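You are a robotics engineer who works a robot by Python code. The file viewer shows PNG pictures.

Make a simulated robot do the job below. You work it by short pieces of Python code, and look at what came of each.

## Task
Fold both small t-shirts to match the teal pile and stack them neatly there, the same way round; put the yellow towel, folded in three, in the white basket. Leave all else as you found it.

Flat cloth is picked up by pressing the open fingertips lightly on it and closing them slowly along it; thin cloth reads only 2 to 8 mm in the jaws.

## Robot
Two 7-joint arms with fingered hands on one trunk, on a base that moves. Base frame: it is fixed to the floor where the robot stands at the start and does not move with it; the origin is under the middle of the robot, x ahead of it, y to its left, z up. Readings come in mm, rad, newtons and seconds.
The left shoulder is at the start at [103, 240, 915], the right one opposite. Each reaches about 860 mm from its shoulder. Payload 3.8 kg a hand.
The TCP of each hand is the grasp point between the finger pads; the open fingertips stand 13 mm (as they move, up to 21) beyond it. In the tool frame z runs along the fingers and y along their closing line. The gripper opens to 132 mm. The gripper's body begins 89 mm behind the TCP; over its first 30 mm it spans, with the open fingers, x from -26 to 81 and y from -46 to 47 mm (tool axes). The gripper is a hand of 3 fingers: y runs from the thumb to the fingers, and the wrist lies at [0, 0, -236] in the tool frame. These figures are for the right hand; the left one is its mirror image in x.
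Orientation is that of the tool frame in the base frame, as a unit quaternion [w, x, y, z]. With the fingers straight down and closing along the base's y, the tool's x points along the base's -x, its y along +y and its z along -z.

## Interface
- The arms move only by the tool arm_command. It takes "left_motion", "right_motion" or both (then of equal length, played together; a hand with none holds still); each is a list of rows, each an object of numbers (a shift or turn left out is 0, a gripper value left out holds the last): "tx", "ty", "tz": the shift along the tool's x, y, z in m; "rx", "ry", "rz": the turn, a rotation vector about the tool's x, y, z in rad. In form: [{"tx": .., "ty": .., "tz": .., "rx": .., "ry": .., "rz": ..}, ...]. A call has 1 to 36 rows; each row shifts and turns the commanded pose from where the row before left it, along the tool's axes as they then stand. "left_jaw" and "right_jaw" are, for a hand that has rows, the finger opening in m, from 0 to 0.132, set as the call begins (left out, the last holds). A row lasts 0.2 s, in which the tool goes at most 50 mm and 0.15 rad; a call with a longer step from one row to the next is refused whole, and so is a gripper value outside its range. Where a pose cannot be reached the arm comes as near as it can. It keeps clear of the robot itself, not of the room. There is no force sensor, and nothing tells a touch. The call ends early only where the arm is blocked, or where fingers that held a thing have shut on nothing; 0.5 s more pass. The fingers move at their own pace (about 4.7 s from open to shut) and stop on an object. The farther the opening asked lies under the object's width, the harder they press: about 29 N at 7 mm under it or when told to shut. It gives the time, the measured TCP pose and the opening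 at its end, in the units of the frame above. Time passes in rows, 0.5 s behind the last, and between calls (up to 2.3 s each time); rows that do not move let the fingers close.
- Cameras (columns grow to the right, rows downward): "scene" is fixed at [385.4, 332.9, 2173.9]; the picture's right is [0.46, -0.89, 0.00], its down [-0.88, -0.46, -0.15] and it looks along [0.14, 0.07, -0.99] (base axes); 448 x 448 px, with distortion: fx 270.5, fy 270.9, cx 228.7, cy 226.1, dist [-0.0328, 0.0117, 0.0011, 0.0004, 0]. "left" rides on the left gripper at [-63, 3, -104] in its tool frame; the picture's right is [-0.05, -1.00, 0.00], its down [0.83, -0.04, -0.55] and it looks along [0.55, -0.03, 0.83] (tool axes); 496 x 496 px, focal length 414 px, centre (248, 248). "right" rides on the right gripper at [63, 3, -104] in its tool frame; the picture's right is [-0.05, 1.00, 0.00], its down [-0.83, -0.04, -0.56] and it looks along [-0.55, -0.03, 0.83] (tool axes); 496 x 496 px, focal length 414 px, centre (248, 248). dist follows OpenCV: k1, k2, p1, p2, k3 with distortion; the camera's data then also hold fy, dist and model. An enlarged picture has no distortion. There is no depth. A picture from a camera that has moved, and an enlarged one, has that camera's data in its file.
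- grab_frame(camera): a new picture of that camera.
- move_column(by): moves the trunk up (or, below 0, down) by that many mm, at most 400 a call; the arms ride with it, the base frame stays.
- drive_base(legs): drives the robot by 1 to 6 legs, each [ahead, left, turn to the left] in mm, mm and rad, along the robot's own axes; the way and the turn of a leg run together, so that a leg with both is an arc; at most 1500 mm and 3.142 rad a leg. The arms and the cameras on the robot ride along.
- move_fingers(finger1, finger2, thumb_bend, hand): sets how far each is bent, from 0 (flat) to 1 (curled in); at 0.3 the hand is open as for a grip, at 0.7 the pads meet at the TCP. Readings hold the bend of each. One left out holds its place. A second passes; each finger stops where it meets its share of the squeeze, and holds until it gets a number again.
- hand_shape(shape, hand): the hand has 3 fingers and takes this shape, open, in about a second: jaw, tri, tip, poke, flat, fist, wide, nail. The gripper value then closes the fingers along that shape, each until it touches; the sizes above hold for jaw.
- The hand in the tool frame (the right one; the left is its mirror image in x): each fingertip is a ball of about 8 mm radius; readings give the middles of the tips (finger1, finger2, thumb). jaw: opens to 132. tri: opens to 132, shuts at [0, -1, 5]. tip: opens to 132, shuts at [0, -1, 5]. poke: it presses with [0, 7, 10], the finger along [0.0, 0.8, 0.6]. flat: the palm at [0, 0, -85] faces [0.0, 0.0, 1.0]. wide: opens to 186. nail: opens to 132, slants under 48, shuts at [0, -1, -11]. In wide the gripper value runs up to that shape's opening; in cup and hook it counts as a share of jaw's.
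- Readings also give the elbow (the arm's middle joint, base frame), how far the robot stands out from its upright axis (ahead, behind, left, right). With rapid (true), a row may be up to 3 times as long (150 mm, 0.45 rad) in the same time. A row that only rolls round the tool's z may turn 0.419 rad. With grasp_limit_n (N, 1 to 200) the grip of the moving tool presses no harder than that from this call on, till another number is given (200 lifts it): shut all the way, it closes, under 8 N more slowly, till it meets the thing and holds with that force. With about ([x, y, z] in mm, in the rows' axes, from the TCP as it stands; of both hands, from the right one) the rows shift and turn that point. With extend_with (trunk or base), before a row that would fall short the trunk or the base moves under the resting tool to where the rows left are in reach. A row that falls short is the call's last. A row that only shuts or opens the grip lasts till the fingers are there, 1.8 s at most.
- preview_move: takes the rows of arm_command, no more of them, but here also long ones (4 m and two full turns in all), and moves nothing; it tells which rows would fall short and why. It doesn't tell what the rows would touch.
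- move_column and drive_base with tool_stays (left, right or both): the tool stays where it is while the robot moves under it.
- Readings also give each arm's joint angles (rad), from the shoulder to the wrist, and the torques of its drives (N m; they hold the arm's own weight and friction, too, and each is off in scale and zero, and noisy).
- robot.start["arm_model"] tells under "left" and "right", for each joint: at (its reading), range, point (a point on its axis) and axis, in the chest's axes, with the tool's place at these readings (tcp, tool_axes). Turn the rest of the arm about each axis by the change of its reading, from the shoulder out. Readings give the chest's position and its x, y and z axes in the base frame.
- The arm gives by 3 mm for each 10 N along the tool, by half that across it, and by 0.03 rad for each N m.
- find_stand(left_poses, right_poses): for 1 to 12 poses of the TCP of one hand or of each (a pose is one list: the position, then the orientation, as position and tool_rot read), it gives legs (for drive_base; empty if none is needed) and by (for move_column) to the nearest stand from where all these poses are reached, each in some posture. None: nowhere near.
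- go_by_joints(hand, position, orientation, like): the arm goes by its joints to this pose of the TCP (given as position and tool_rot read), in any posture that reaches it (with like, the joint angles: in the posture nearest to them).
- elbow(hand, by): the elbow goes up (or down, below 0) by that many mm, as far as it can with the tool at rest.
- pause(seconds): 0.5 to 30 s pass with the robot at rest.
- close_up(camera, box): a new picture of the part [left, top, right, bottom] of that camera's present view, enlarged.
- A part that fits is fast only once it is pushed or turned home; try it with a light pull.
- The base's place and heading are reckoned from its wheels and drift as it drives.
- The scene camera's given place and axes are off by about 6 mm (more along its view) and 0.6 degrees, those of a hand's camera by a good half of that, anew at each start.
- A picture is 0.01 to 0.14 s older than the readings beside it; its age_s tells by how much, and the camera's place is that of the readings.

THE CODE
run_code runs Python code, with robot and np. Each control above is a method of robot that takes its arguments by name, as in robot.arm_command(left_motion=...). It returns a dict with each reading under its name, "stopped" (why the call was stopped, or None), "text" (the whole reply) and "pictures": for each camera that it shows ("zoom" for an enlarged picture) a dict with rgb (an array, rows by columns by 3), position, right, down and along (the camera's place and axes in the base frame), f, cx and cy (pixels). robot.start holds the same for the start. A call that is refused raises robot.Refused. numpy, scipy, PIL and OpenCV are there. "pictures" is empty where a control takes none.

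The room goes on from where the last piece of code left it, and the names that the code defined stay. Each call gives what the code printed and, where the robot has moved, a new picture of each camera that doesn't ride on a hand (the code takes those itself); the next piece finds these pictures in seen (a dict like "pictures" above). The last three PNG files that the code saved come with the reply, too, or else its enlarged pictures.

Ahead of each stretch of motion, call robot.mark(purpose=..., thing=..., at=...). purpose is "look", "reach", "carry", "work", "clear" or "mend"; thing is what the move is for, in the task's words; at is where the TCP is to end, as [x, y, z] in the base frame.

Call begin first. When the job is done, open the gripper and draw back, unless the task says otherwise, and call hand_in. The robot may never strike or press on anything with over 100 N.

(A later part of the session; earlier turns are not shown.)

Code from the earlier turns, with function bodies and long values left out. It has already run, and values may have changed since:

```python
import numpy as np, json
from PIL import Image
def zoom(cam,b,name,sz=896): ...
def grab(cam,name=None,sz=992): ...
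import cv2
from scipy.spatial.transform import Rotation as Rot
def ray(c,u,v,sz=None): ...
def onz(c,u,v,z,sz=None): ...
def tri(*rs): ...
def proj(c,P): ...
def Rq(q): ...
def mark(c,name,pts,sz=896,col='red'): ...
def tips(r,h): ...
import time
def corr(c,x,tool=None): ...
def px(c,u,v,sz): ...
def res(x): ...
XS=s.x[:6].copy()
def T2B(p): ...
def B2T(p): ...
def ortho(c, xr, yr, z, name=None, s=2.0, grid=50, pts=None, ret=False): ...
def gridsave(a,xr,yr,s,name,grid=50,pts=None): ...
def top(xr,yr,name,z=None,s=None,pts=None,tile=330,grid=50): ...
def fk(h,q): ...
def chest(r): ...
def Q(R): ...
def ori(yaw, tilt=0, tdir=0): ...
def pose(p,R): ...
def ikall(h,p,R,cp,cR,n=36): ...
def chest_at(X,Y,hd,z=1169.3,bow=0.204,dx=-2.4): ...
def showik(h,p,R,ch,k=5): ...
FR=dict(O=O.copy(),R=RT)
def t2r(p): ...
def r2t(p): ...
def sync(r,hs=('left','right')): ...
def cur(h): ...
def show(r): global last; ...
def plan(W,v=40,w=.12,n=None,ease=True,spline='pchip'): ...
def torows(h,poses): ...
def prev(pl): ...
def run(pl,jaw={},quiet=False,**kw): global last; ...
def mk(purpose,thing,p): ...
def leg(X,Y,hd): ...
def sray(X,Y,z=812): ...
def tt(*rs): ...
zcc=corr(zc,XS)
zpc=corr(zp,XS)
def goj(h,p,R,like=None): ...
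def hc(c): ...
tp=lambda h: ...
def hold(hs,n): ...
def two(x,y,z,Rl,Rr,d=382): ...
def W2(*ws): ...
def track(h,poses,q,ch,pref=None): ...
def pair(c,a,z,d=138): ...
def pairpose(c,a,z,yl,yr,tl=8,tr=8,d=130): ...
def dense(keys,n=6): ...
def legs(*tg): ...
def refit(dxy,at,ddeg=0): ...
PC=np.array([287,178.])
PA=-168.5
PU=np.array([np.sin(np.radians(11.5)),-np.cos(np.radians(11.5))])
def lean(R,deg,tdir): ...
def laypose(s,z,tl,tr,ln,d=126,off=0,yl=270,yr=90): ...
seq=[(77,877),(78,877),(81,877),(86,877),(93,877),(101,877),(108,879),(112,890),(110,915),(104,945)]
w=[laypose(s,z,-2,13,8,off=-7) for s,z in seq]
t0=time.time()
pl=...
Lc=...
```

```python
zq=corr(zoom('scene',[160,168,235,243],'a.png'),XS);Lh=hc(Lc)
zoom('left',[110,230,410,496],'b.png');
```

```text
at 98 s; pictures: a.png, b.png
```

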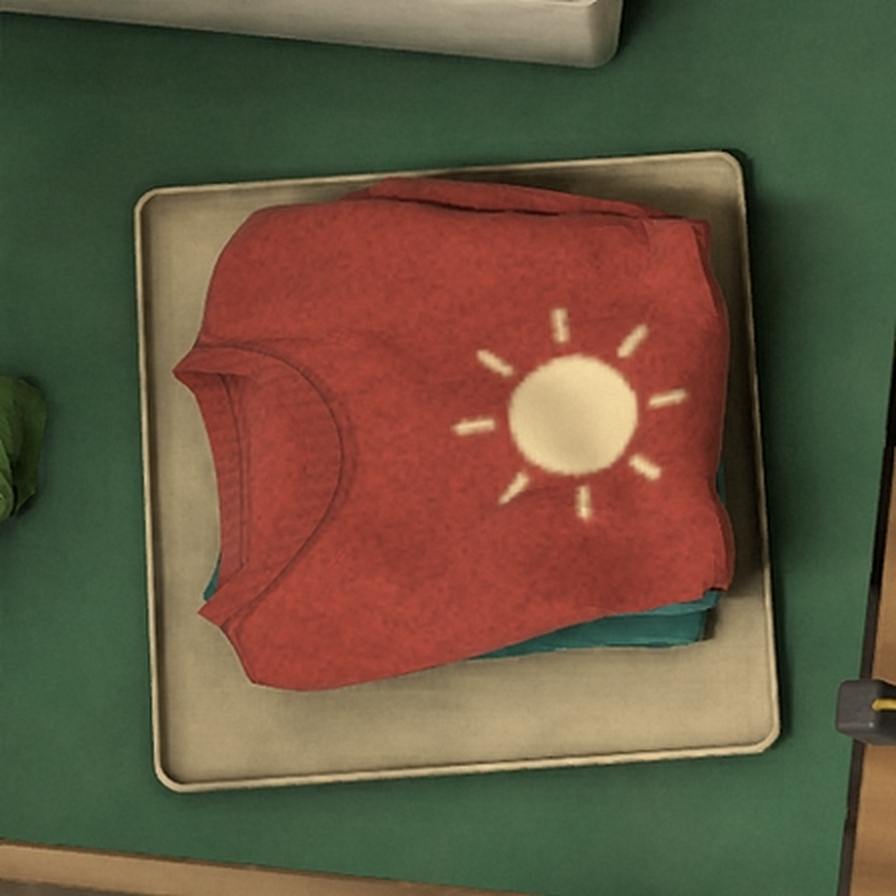

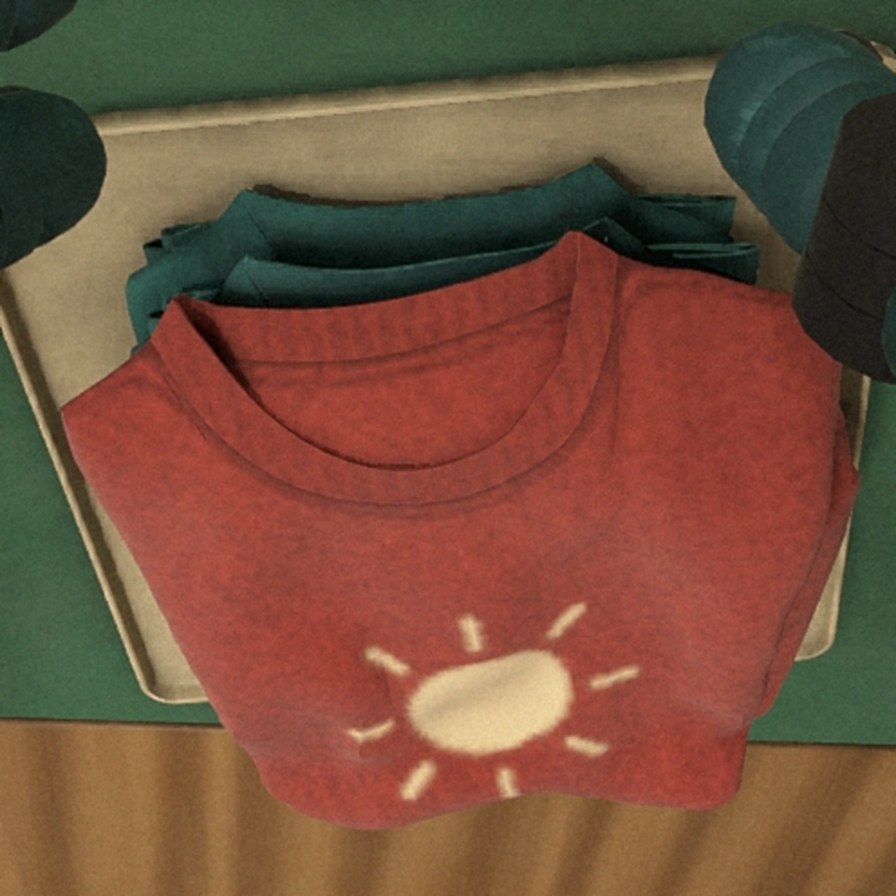

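```python
for n,a,b in[('tipF',(173,373),(606,547)),('tipN',(197,613),(337,591)),('cornerN',(251,681),(262,666)),('sun',(573,414),(549,863)),('rayC',(455,429),(533,805)),('neck',(343,450),(478,730)),('rayN',(585,517),(455,884)),('hemF',(380,181),(795,712))]:
    print(n,tt(ray(zq,*a,896),ray(Lh,*b,992)))
print('teal tipN',tt(ray(zpc,207,592,896),ray(Lh,385,565,992)),'teal tipF',tt(ray(zpc,197,358,896),ray(Lh,625,540,992)))
print('tray BL',tt(ray(zq,141,195,896),ray(Lh,815,422,992)),'tray NR',tt(ray(zq,774,746,896),ray(Lh,322,859,992)),'gFR',tt(ray(zcc,416,364,896),ray(Lh,208,871,992)))
```

```text
tipF (array([300.7, 310. , 845.9]), [0.2, 0.2])
tipN (array([196.7, 285.8, 850.7]), [1.1, 1.1])
cornerN (array([167.9, 256.9, 865. ]), [1.5, 1.5])
sun (array([293.2, 136.2, 869.4]), [0.5, 0.5])
rayC (array([281.5, 184.1, 872.1]), [0.4, 0.4])
neck (array([261.4, 230. , 872.2]), [7.0, 7.0])
rayN (array([248.7, 126. , 875.3]), [0.8, 0.8])
hemF (array([391.8, 231.3, 854.9]), [1.3, 1.3])
teal tipN (array([211.6, 286. , 832.1]), [1.3, 1.3]) teal tipF (array([311.3, 303.7, 832.2]), [0.2, 0.2])
tray BL (array([390.1, 345.3, 799.9]), [0.7, 0.7]) tray NR (array([169.6,  41.1, 810.3]), [1.8, 1.8]) gFR (array([ 95.8,   8.7, 800.4]), [3.0, 3.0])
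at 98 s; pictures: none, as the robot has not moved
```

```python
t0=time.time()
PT=np.array([-PU[1],PU[0]])
def pp(s,t,z): c=PC+s*PU+t*PT;return np.array([c[0],c[1],z])
# fingers (tool +y) at the collar end; yawed so that inner finger and thumb meet the edge together
Rl=ori(101.5-9.7);Rr=ori(101.5+9.7)
for R,p in((Rl,pp(-45,94,849)),(Rr,pp(-52,-98,860))):
    T=p+R.apply([[12,35.5,5],[-12,35.5,5],[0,-35.5,4]]);print([(round((x[:2]-PC)@PU),round((x[:2]-PC)@PT)) for x in T])
pl=plan({'left':[(pp(-70,125,935),Rl),(pp(-45,138,895),Rl),(pp(-45,138,849),Rl)],'right':[(pp(-20,-132,950),Rr),(pp(-52,-128,900),Rr),(pp(-52,-128,859),Rr)]},v=42,w=.14)
mk('mend','red t-shirt',pp(-45,94,849))
if prev(pl):
    run(pl,jaw={'left':55,'right':55});Lc=grab('left','a.png');Rc=grab('right','b.png');print(time.time()-t0)
```

```text
[(-82, 88), (-78, 112), (-10, 88)]
[(-85, -116), (-89, -92), (-17, -92)]
19 rows: every row is in reach
t 102.3 stopped None
left [413.6 249.  849.5] err [ 0.3 -0.6  0.5] y [-0.03  1.   -0.  ] z [-0. -0. -1.] open 55.4 elb [ 254.  465. 1219.]
    q [1.782, 0.869, -1.895, 1.3, -1.229, 1.075, -0.504] tau [16.51, 3.2, 6.48, -2.09, -0.07, -0.1, 0.0] tips [[-11.8, 34.5, 4.8], [12.8, 34.7, 5.5], [-0.1, -37.3, 4.3]]
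right [152.4 203.5 859.4] err [1.2 0.  0.4] y [-0.36  0.93 -0.  ] z [ 0. -0. -1.] open 54.9 elb [  83.  -54. 1232.]
    q [1.962, 0.33, -1.744, 1.761, 1.67, -1.084, -0.513] tau [13.42, 5.68, 6.51, -0.02, 0.0, 0.07, 0.08] tips [[12.5, 35.2, 4.4], [-11.4, 34.8, 4.5], [-0.1, -36.3, 3.9]]
base [-189.  243.] -20.4 chest z 1169.5
10.371149778366089
at 102 s; pictures: scene, a.png, b.png
```

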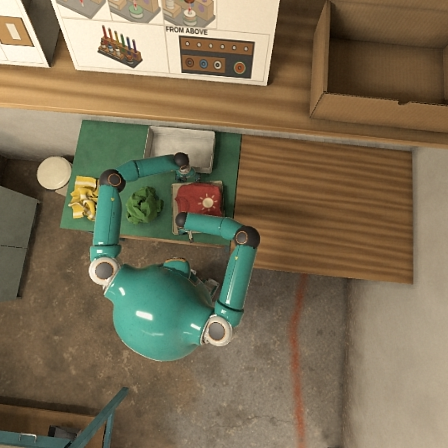

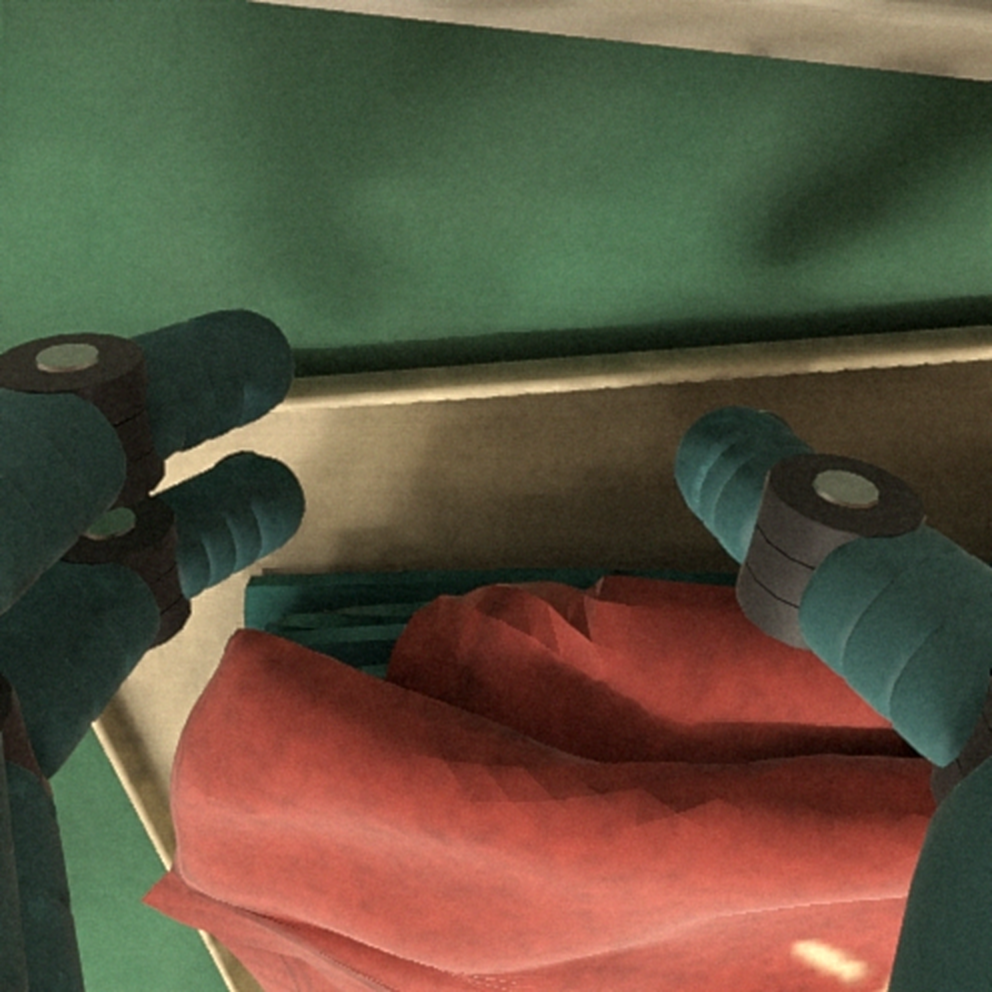

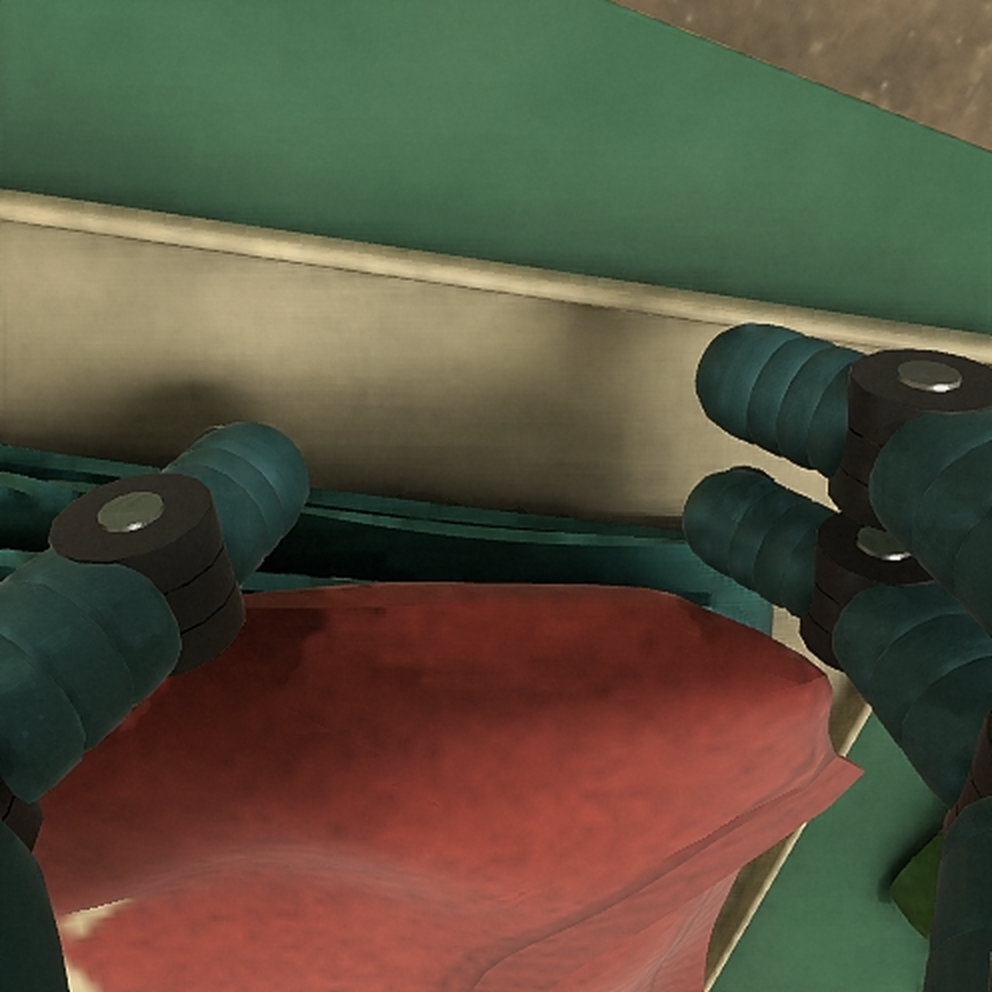

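```python
t0=time.time()
pl=plan({'left':[(pp(-45,92,849),Rl)],'right':[(pp(-52,-96,857),Rr)]},n=6)
run(pl);Lc=grab('left','a.png');Rc=grab('right','b.png');top([100,460],[0,380],'c.png',z=865,grid=20);print(time.time()-t0)
```

```text
t 104.0 stopped None
left [374.4 241.6 852.2] err [6.2 1.2 3.2] y [-0.04  1.   -0.  ] z [ 0.02 -0.   -1.  ] open 55.2 elb [ 252.  474. 1234.]
    q [1.827, 0.911, -1.923, 1.503, -1.307, 1.021, -0.319] tau [12.91, -0.46, 6.65, 5.56, 2.21, 0.46, -0.12] tips [[-11.8, 34.5, 4.8], [11.8, 37.1, 5.1], [-0.3, -36.0, 4.2]]
right [177.  209.4 858.9] err [-5.6 -0.4  1.9] y [-0.36  0.93  0.  ] z [-0.01 -0.   -1.  ] open 54.5 elb [  86.  -44. 1221.]
    q [1.937, 0.29, -1.721, 1.625, 1.719, -1.127, -0.62] tau [15.53, 7.34, 6.15, -5.53, -2.88, 1.64, -0.11] tips [[12.5, 35.2, 4.4], [-12.3, 37.6, 4.2], [0.4, -34.9, 3.9]]
base [-189.  243.] -20.4 chest z 1169.6
83.20205974578857
at 105 s; pictures: scene, a.png, b.png, c.png
```

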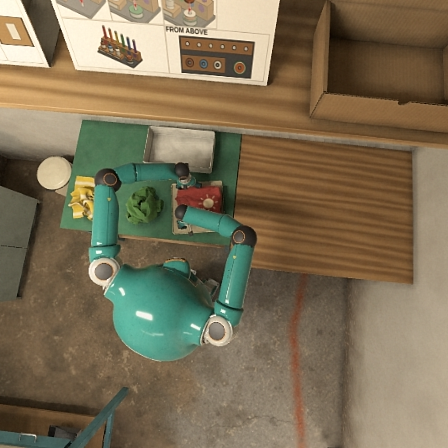

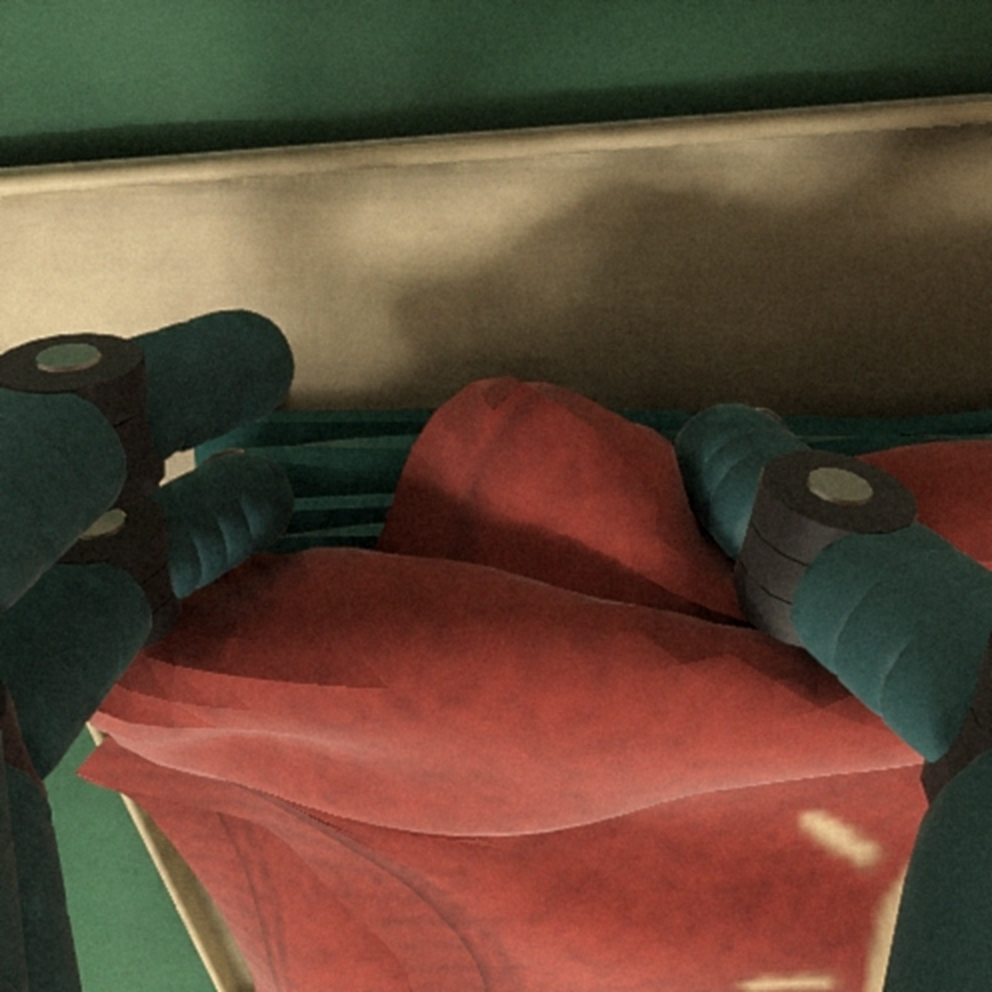

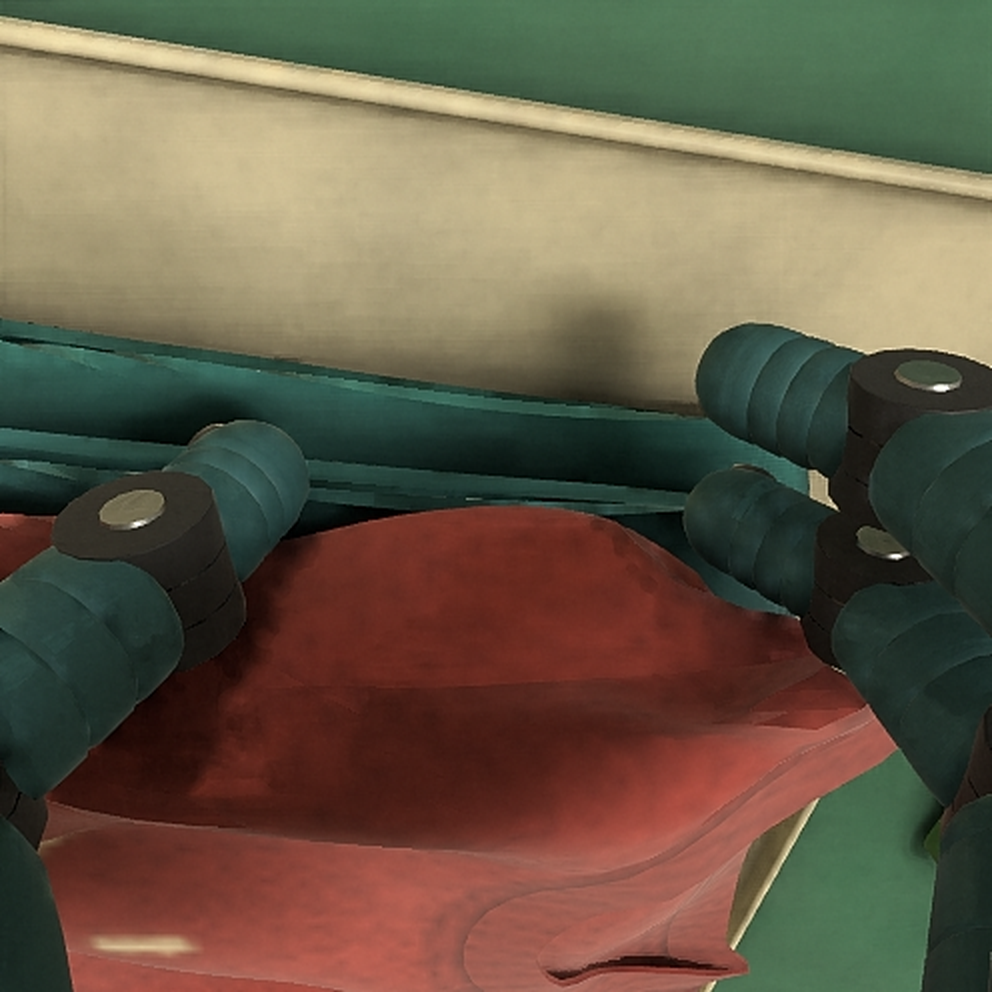

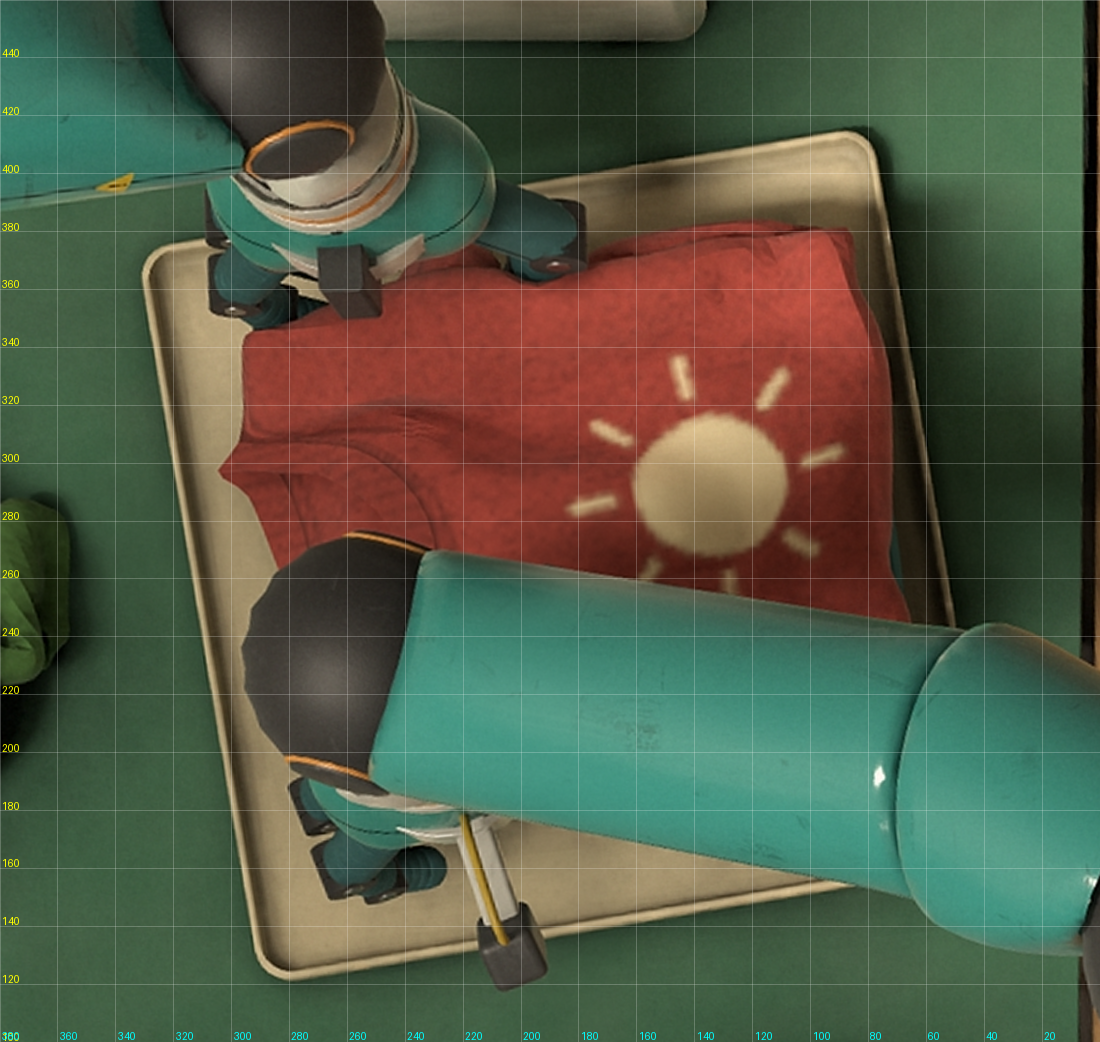

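```python
t0=time.time()
mk('clear','red t-shirt',[250,470,1000])
pl=plan({'left':[(pp(-45,115,853),Rl),(pp(-50,120,910),Rl),([340,370,980],ori(135)),([255,500,990],ori(180))],'right':[(pp(-52,-118,860),Rr),(pp(-45,-125,920),Rr),([140,70,990],ori(65)),([130,-70,1020],ori(20))]},v=42,w=.14)
if prev(pl):
    run(pl);Lc=grab('left','a.png');top([100,460],[0,380],'c.png',z=865,grid=20);print(time.time()-t0)
```

```text
16 rows: every row is in reach
t 109.0 stopped None
left [254.3 499.7 991.4] err [-0.7 -0.3  1.4] y [-1.  0. -0.] z [ 0.  0. -1.] open 54.7 elb [  66.  727. 1277.]
    q [2.229, 1.934, -2.07, 2.215, -1.381, 1.384, 0.979] tau [5.55, -2.95, 7.51, -1.73, -0.01, 0.03, -0.08] tips [[-11.8, 34.5, 4.8], [12.4, 34.9, 4.9], [-0.1, -36.9, 3.7]]
right [ 130.9  -70.5 1020.5] err [ 0.9 -0.5  0.5] y [0.94 0.34 0.  ] z [-0.  0. -1.] open 54.6 elb [ -97. -247. 1337.]
    q [2.183, 1.215, -1.836, 2.028, 1.962, -1.258, 0.407] tau [12.19, 1.23, 6.3, -1.52, -0.11, 0.03, 0.02] tips [[12.5, 35.2, 4.4], [-12.2, 34.7, 5.7], [0.0, -36.9, 3.1]]
base [-189.  243.] -20.4 chest z 1170.0
51.51313781738281
at 109 s; pictures: scene, a.png, c.png
```

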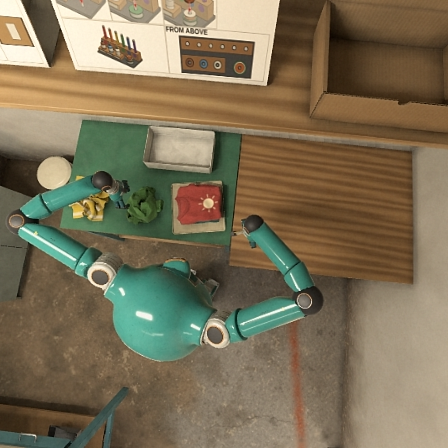

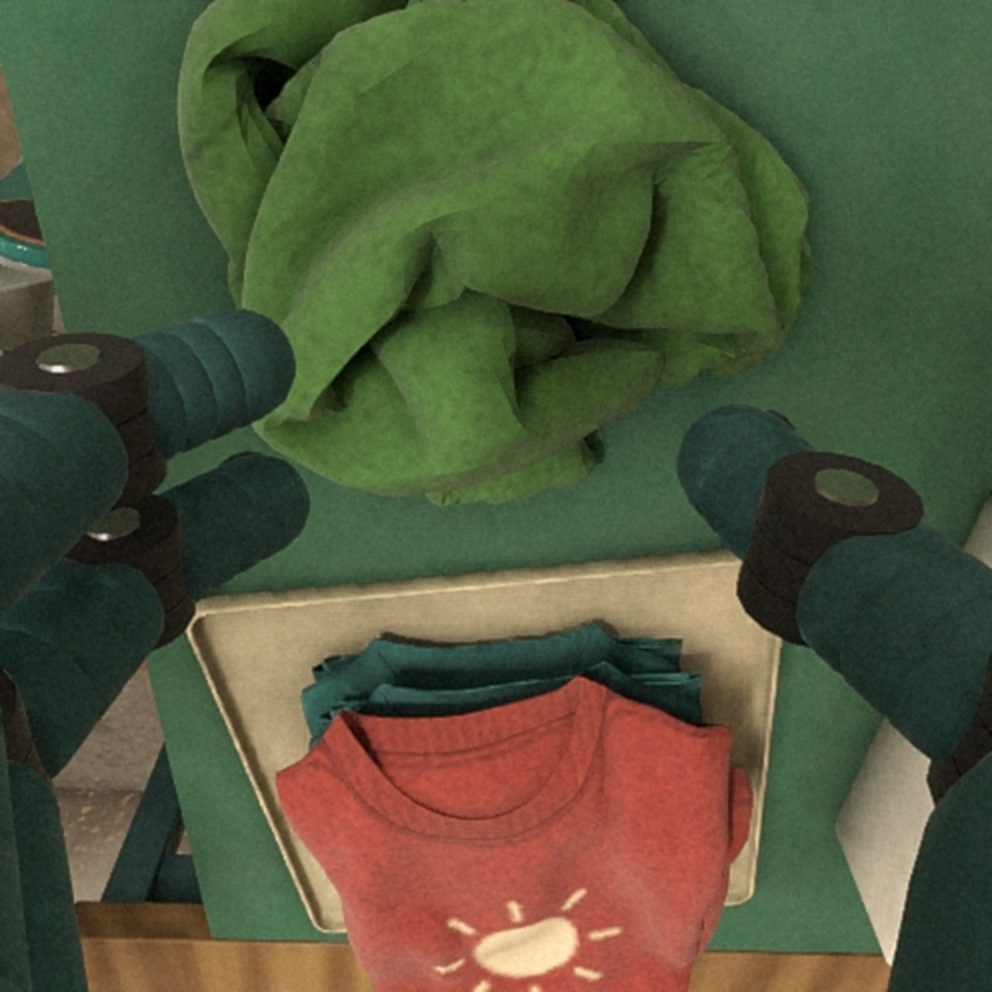

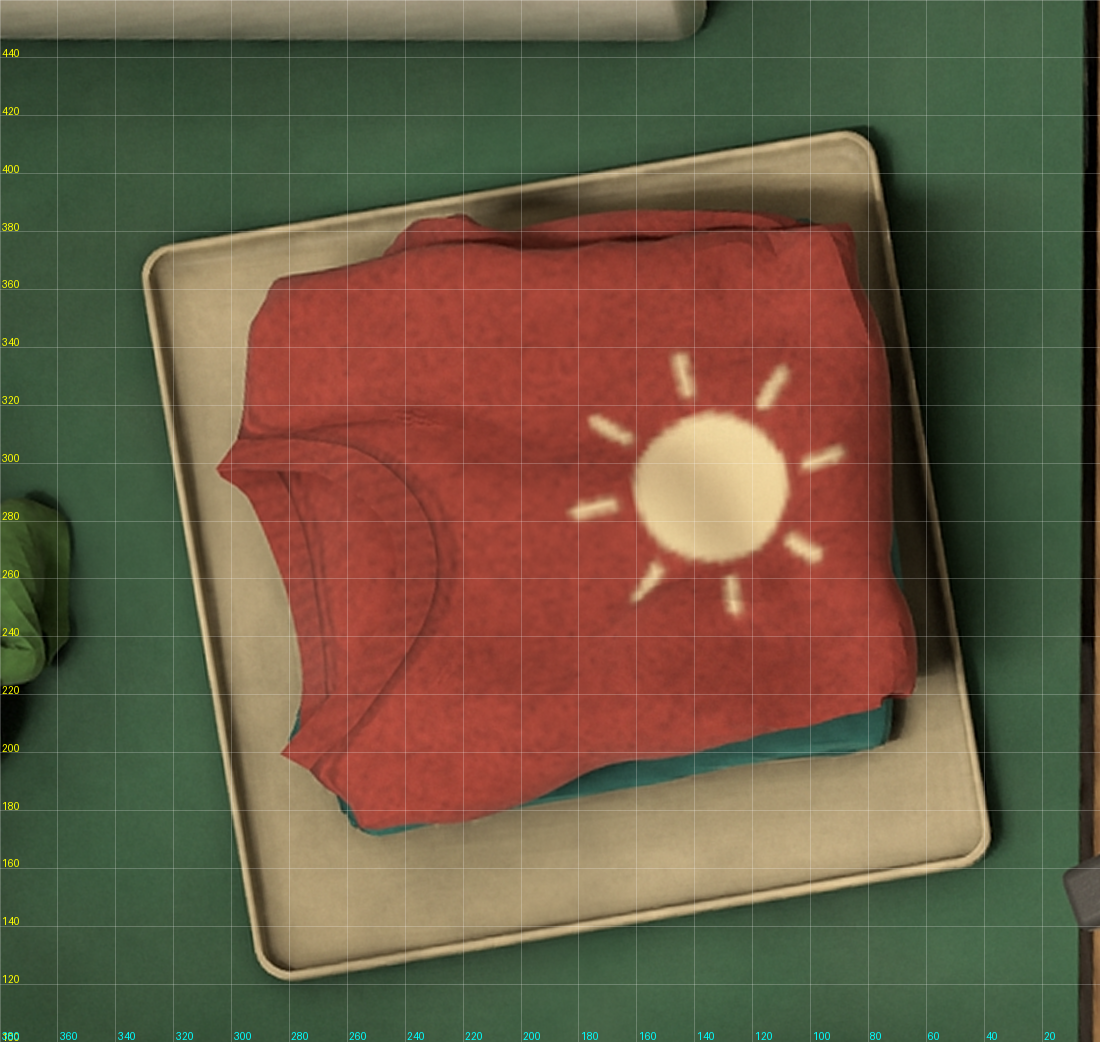

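```python
def enh(z,name,sz=896):
    a=cv2.resize(z['rgb'],(sz,int(sz*z['rgb'].shape[0]/z['rgb'].shape[1])),interpolation=cv2.INTER_LANCZOS4)
    l=cv2.cvtColor(a,cv2.COLOR_RGB2LAB);l[...,0]=cv2.createCLAHE(2.5,(4,4)).apply(l[...,0]);Image.fromarray(cv2.cvtColor(l,cv2.COLOR_LAB2RGB)).save(name)
def zoome(cam,b,name,sz=896):
    z=robot.close_up(camera=cam,box=b)['pictures']['zoom'];enh(z,name,sz);return z
zoome('scene',[118,180,168,230],'a.png');zoome('left',[240,40,420,220],'b.png');zoome('left',[80,0,260,180],'c.png');
```

```text
at 109 s; pictures: a.png, b.png, c.png
```

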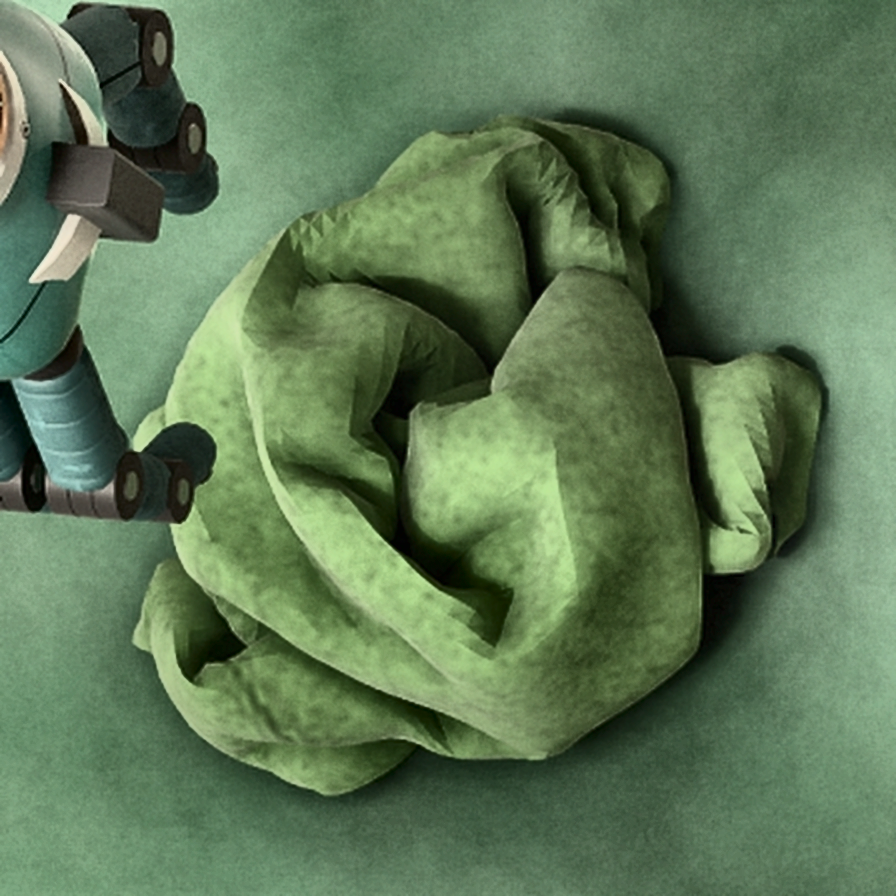

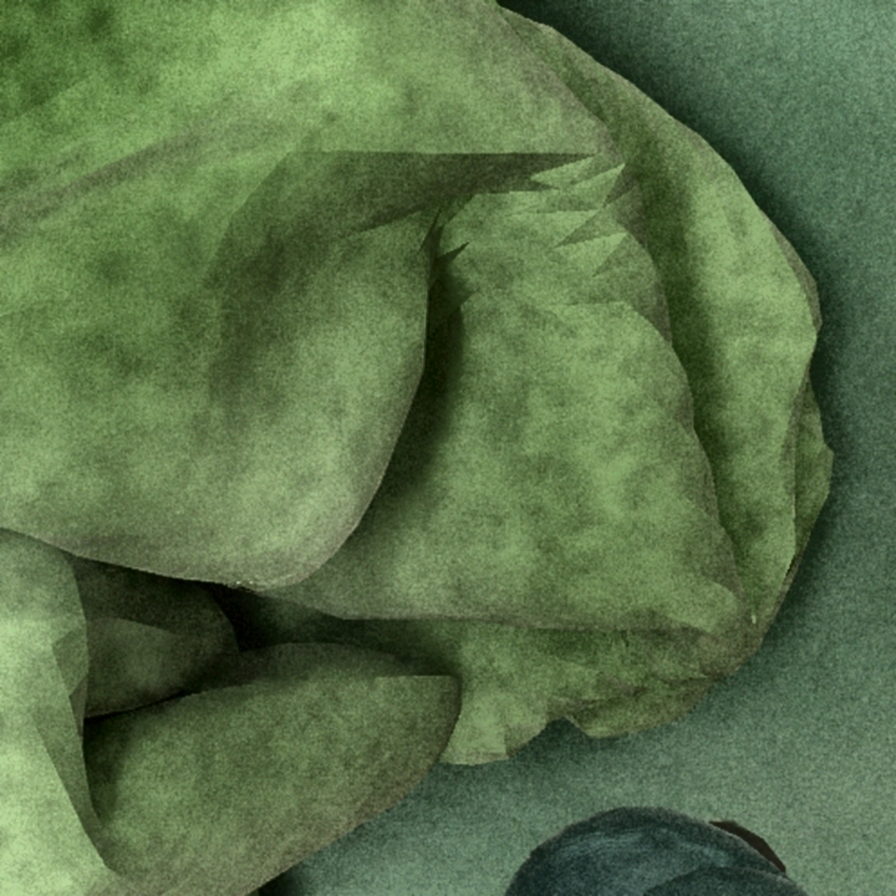

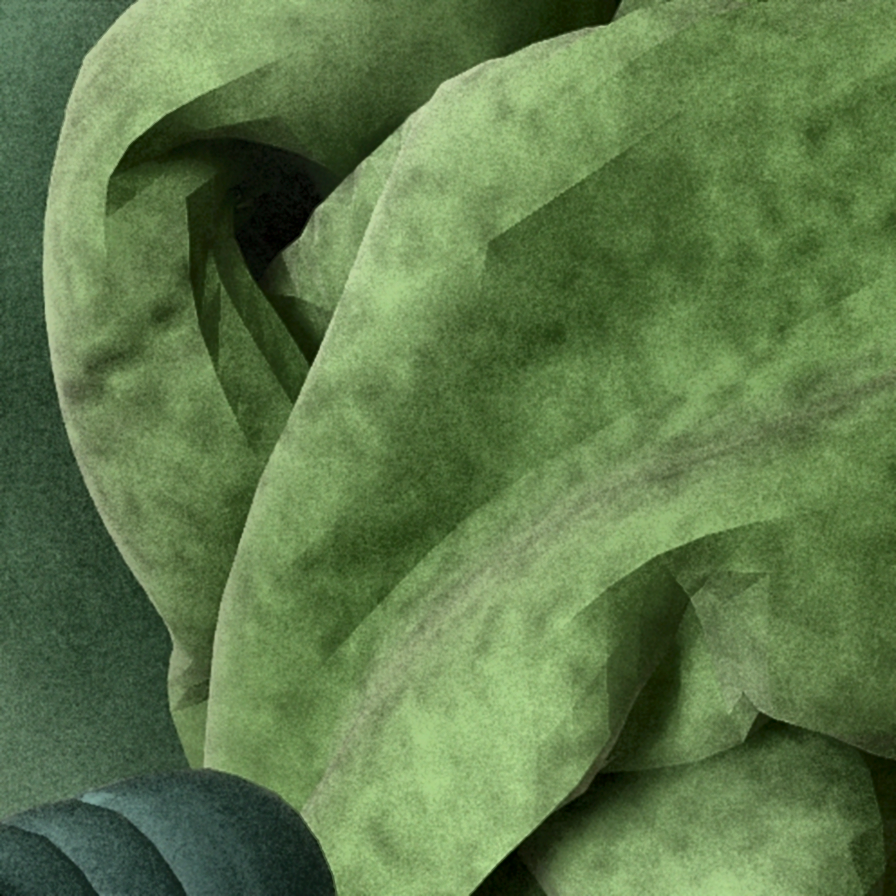

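```python
za=corr(robot.close_up(camera='scene',box=[118,180,168,230])['pictures']['zoom'],XS);Lh=hc(grab('left'))
for n,a,b in[('seam',(268,712),(208,157)),('hole',(198,680),(207,66)),('apexfar',(295,222),(728,143)),('nearR',(490,658),(270,425)),('rlobe far',(820,385),(594,462)),('rlobe near',(745,560),(447,497)),('tipR',(575,268),(661,352))]:
    print(n,tt(ray(za,*a,896),ray(Lh,*b,992)))
top([130,400],[330,600],'a.png',z=828,grid=20);
```

```text
seam (array([173.4, 507.2, 842.8]), [2.1, 2.1])
hole (array([178.7, 529.3, 844.7]), [4.4, 4.4])
apexfar (array([318.6, 519.7, 844.5]), [1.2, 1.2])
nearR (array([190.3, 436.5, 871.5]), [1.9, 1.9])
rlobe far (array([300.9, 378.5, 786. ]), [3.0, 3.0])
rlobe near (array([238.7, 382.3, 823.2]), [3.0, 3.0])
tipR (array([317.2, 445.2, 820.5]), [0.5, 0.5])
at 109 s; pictures: a.png
```

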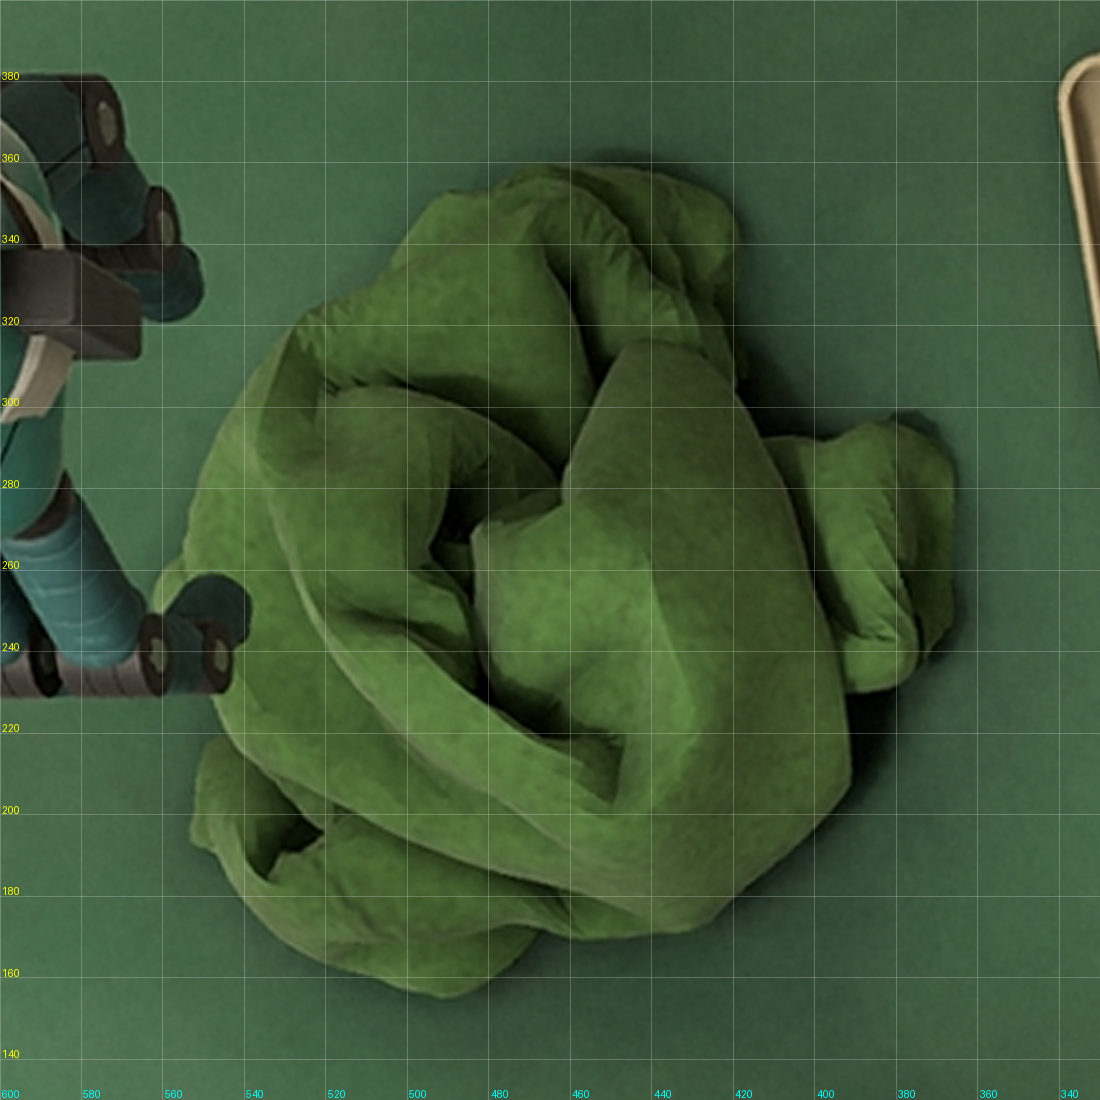

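```python
t0=time.time(); print(cur('left')[0].round(), cur('right')[0].round())
Rl=ori(155,10,-10);Rr=ori(0,25,90)
pL=np.array([174,514,828.]);pR=np.array([263,378,819.5])
back=lambda p,R,d:p-R.apply([0,0,d])
W={'left':[(back(pL,Rl,120),Rl),(back(pL,Rl,55),Rl)],'right':[([230,230,990],ori(5,18,90)),(back(pR,Rr,65),Rr)]}
print('full:',end=' ');prev(plan({'left':W['left']+[(pL,Rl)],'right':W['right']+[(pR,Rr)]},v=42))
pl=plan(W,v=42);mk('reach','green t-shirt',pL)
if prev(pl):
    run(pl,jaw={'left':34,'right':68});Lc=grab('left','a.png');Rc=grab('right','b.png');print(time.time()-t0)
```

```text
[255. 500. 990.] [ 130.  -70. 1020.]
full: 16 rows: left hand would fall short: row 6, 7, 8, 9, 11 (row 6: joint 1, 2, 3, 4 at its end (1 is at the shoulder); short by 12.0 mm and 0.052 rad; another posture of the arm reaches the last pose; with extend_with the robot looks for a place from which the rows are in reach)
14 rows: left hand would fall short: row 5, 6, 7, 8, 9, 11 (row 5: joint 4 at its end (1 is at the shoulder); short by 6.0 mm and 0.017 rad; the last pose is in reach with the trunk moved by -250.0 mm; with extend_with the robot looks for a place from which the rows are in reach)
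at 109 s; pictures: scene
```

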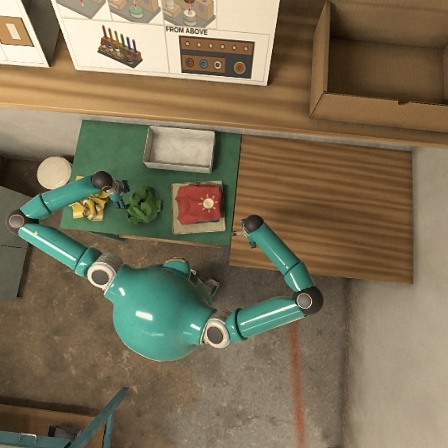

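```python
t0=time.time()
r=robot.drive_base(legs=legs((-200,270,0)));sync(r);show(r)
Rl=ori(155,8,-10);Rr=ori(0,18,90)
W={'left':[(back(pL,Rl,120),Rl),(back(pL,Rl,55),Rl)],'right':[([250,270,990],ori(5,15,90)),(back(pR,Rr,65),Rr)]}
print('full:',end=' ');ok=prev(plan({'left':W['left']+[(pL,Rl)],'right':W['right']+[(pR,Rr)]},v=42))
pl=plan(W,v=42)
if ok:
    run(pl,jaw={'left':34,'right':68});Lc=grab('left','a.png');Rc=grab('right','b.png');zs=zoom('scene',[110,165,200,255],'c.png');print(time.time()-t0)
```

```text
t 110.9 stopped None
left [126.  665.  991.2] err [0. 0. 0.] y [-0.94 -0.34 -0.  ] z [ 0.  0. -1.] open 54.7 elb [-128.  812. 1277.]
    q [2.229, 1.932, -2.072, 2.213, -1.381, 1.386, 0.977] tau [6.03, -2.91, 7.26, -1.48, -0.01, -0.05, -0.04] tips [[-11.8, 34.5, 4.8], [12.4, 34.9, 4.9], [-0.1, -36.9, 3.7]]
right [ 208.4   87.8 1020.8] err [0. 0. 0.] y [ 0.76  0.65 -0.  ] z [-0.  0. -1.] open 54.6 elb [  57. -157. 1337.]
    q [2.183, 1.213, -1.836, 2.028, 1.962, -1.258, 0.405] tau [11.89, 1.84, 6.29, -1.57, -0.07, 0.06, 0.08] tips [[12.5, 35.2, 4.4], [-12.2, 34.7, 5.7], [0.0, -36.9, 3.1]]
base [-201.  267.] -0.2 chest z 1169.9
full: 14 rows: every row is in reach
t 113.9 stopped None
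left [166.4 515.4 882.1] err [-0.1  0.1 -0.4] y [-0.9   0.42 -0.13] z [ 0.13 -0.03 -0.99] open 34.6 elb [  32.  746. 1286.]
    q [1.972, 1.375, -2.098, 2.318, -1.792, 0.911, 0.916] tau [9.88, 0.46, 5.86, -0.24, -0.16, -0.13, -0.11] tips [[-11.8, 24.7, 4.9], [11.4, 25.0, 4.6], [0.7, -25.8, 3.5]]
right [262.8 358.3 880.9] err [-0.2  0.4 -0.4] y [ 1.  0. -0.] z [-0.    0.31 -0.95] open 67.9 elb [ 160.   40. 1243.]
    q [1.957, 0.473, -1.855, 1.477, 2.007, -0.763, 1.196] tau [16.68, 5.62, 6.22, -0.92, 0.02, 0.42, 0.08] tips [[12.1, 42.3, 4.9], [-12.1, 42.0, 5.2], [0.1, -42.4, 3.9]]
base [-201.  267.] -0.2 chest z 1170.1
9.017436504364014
at 114 s; pictures: scene, a.png, b.png, c.png
```

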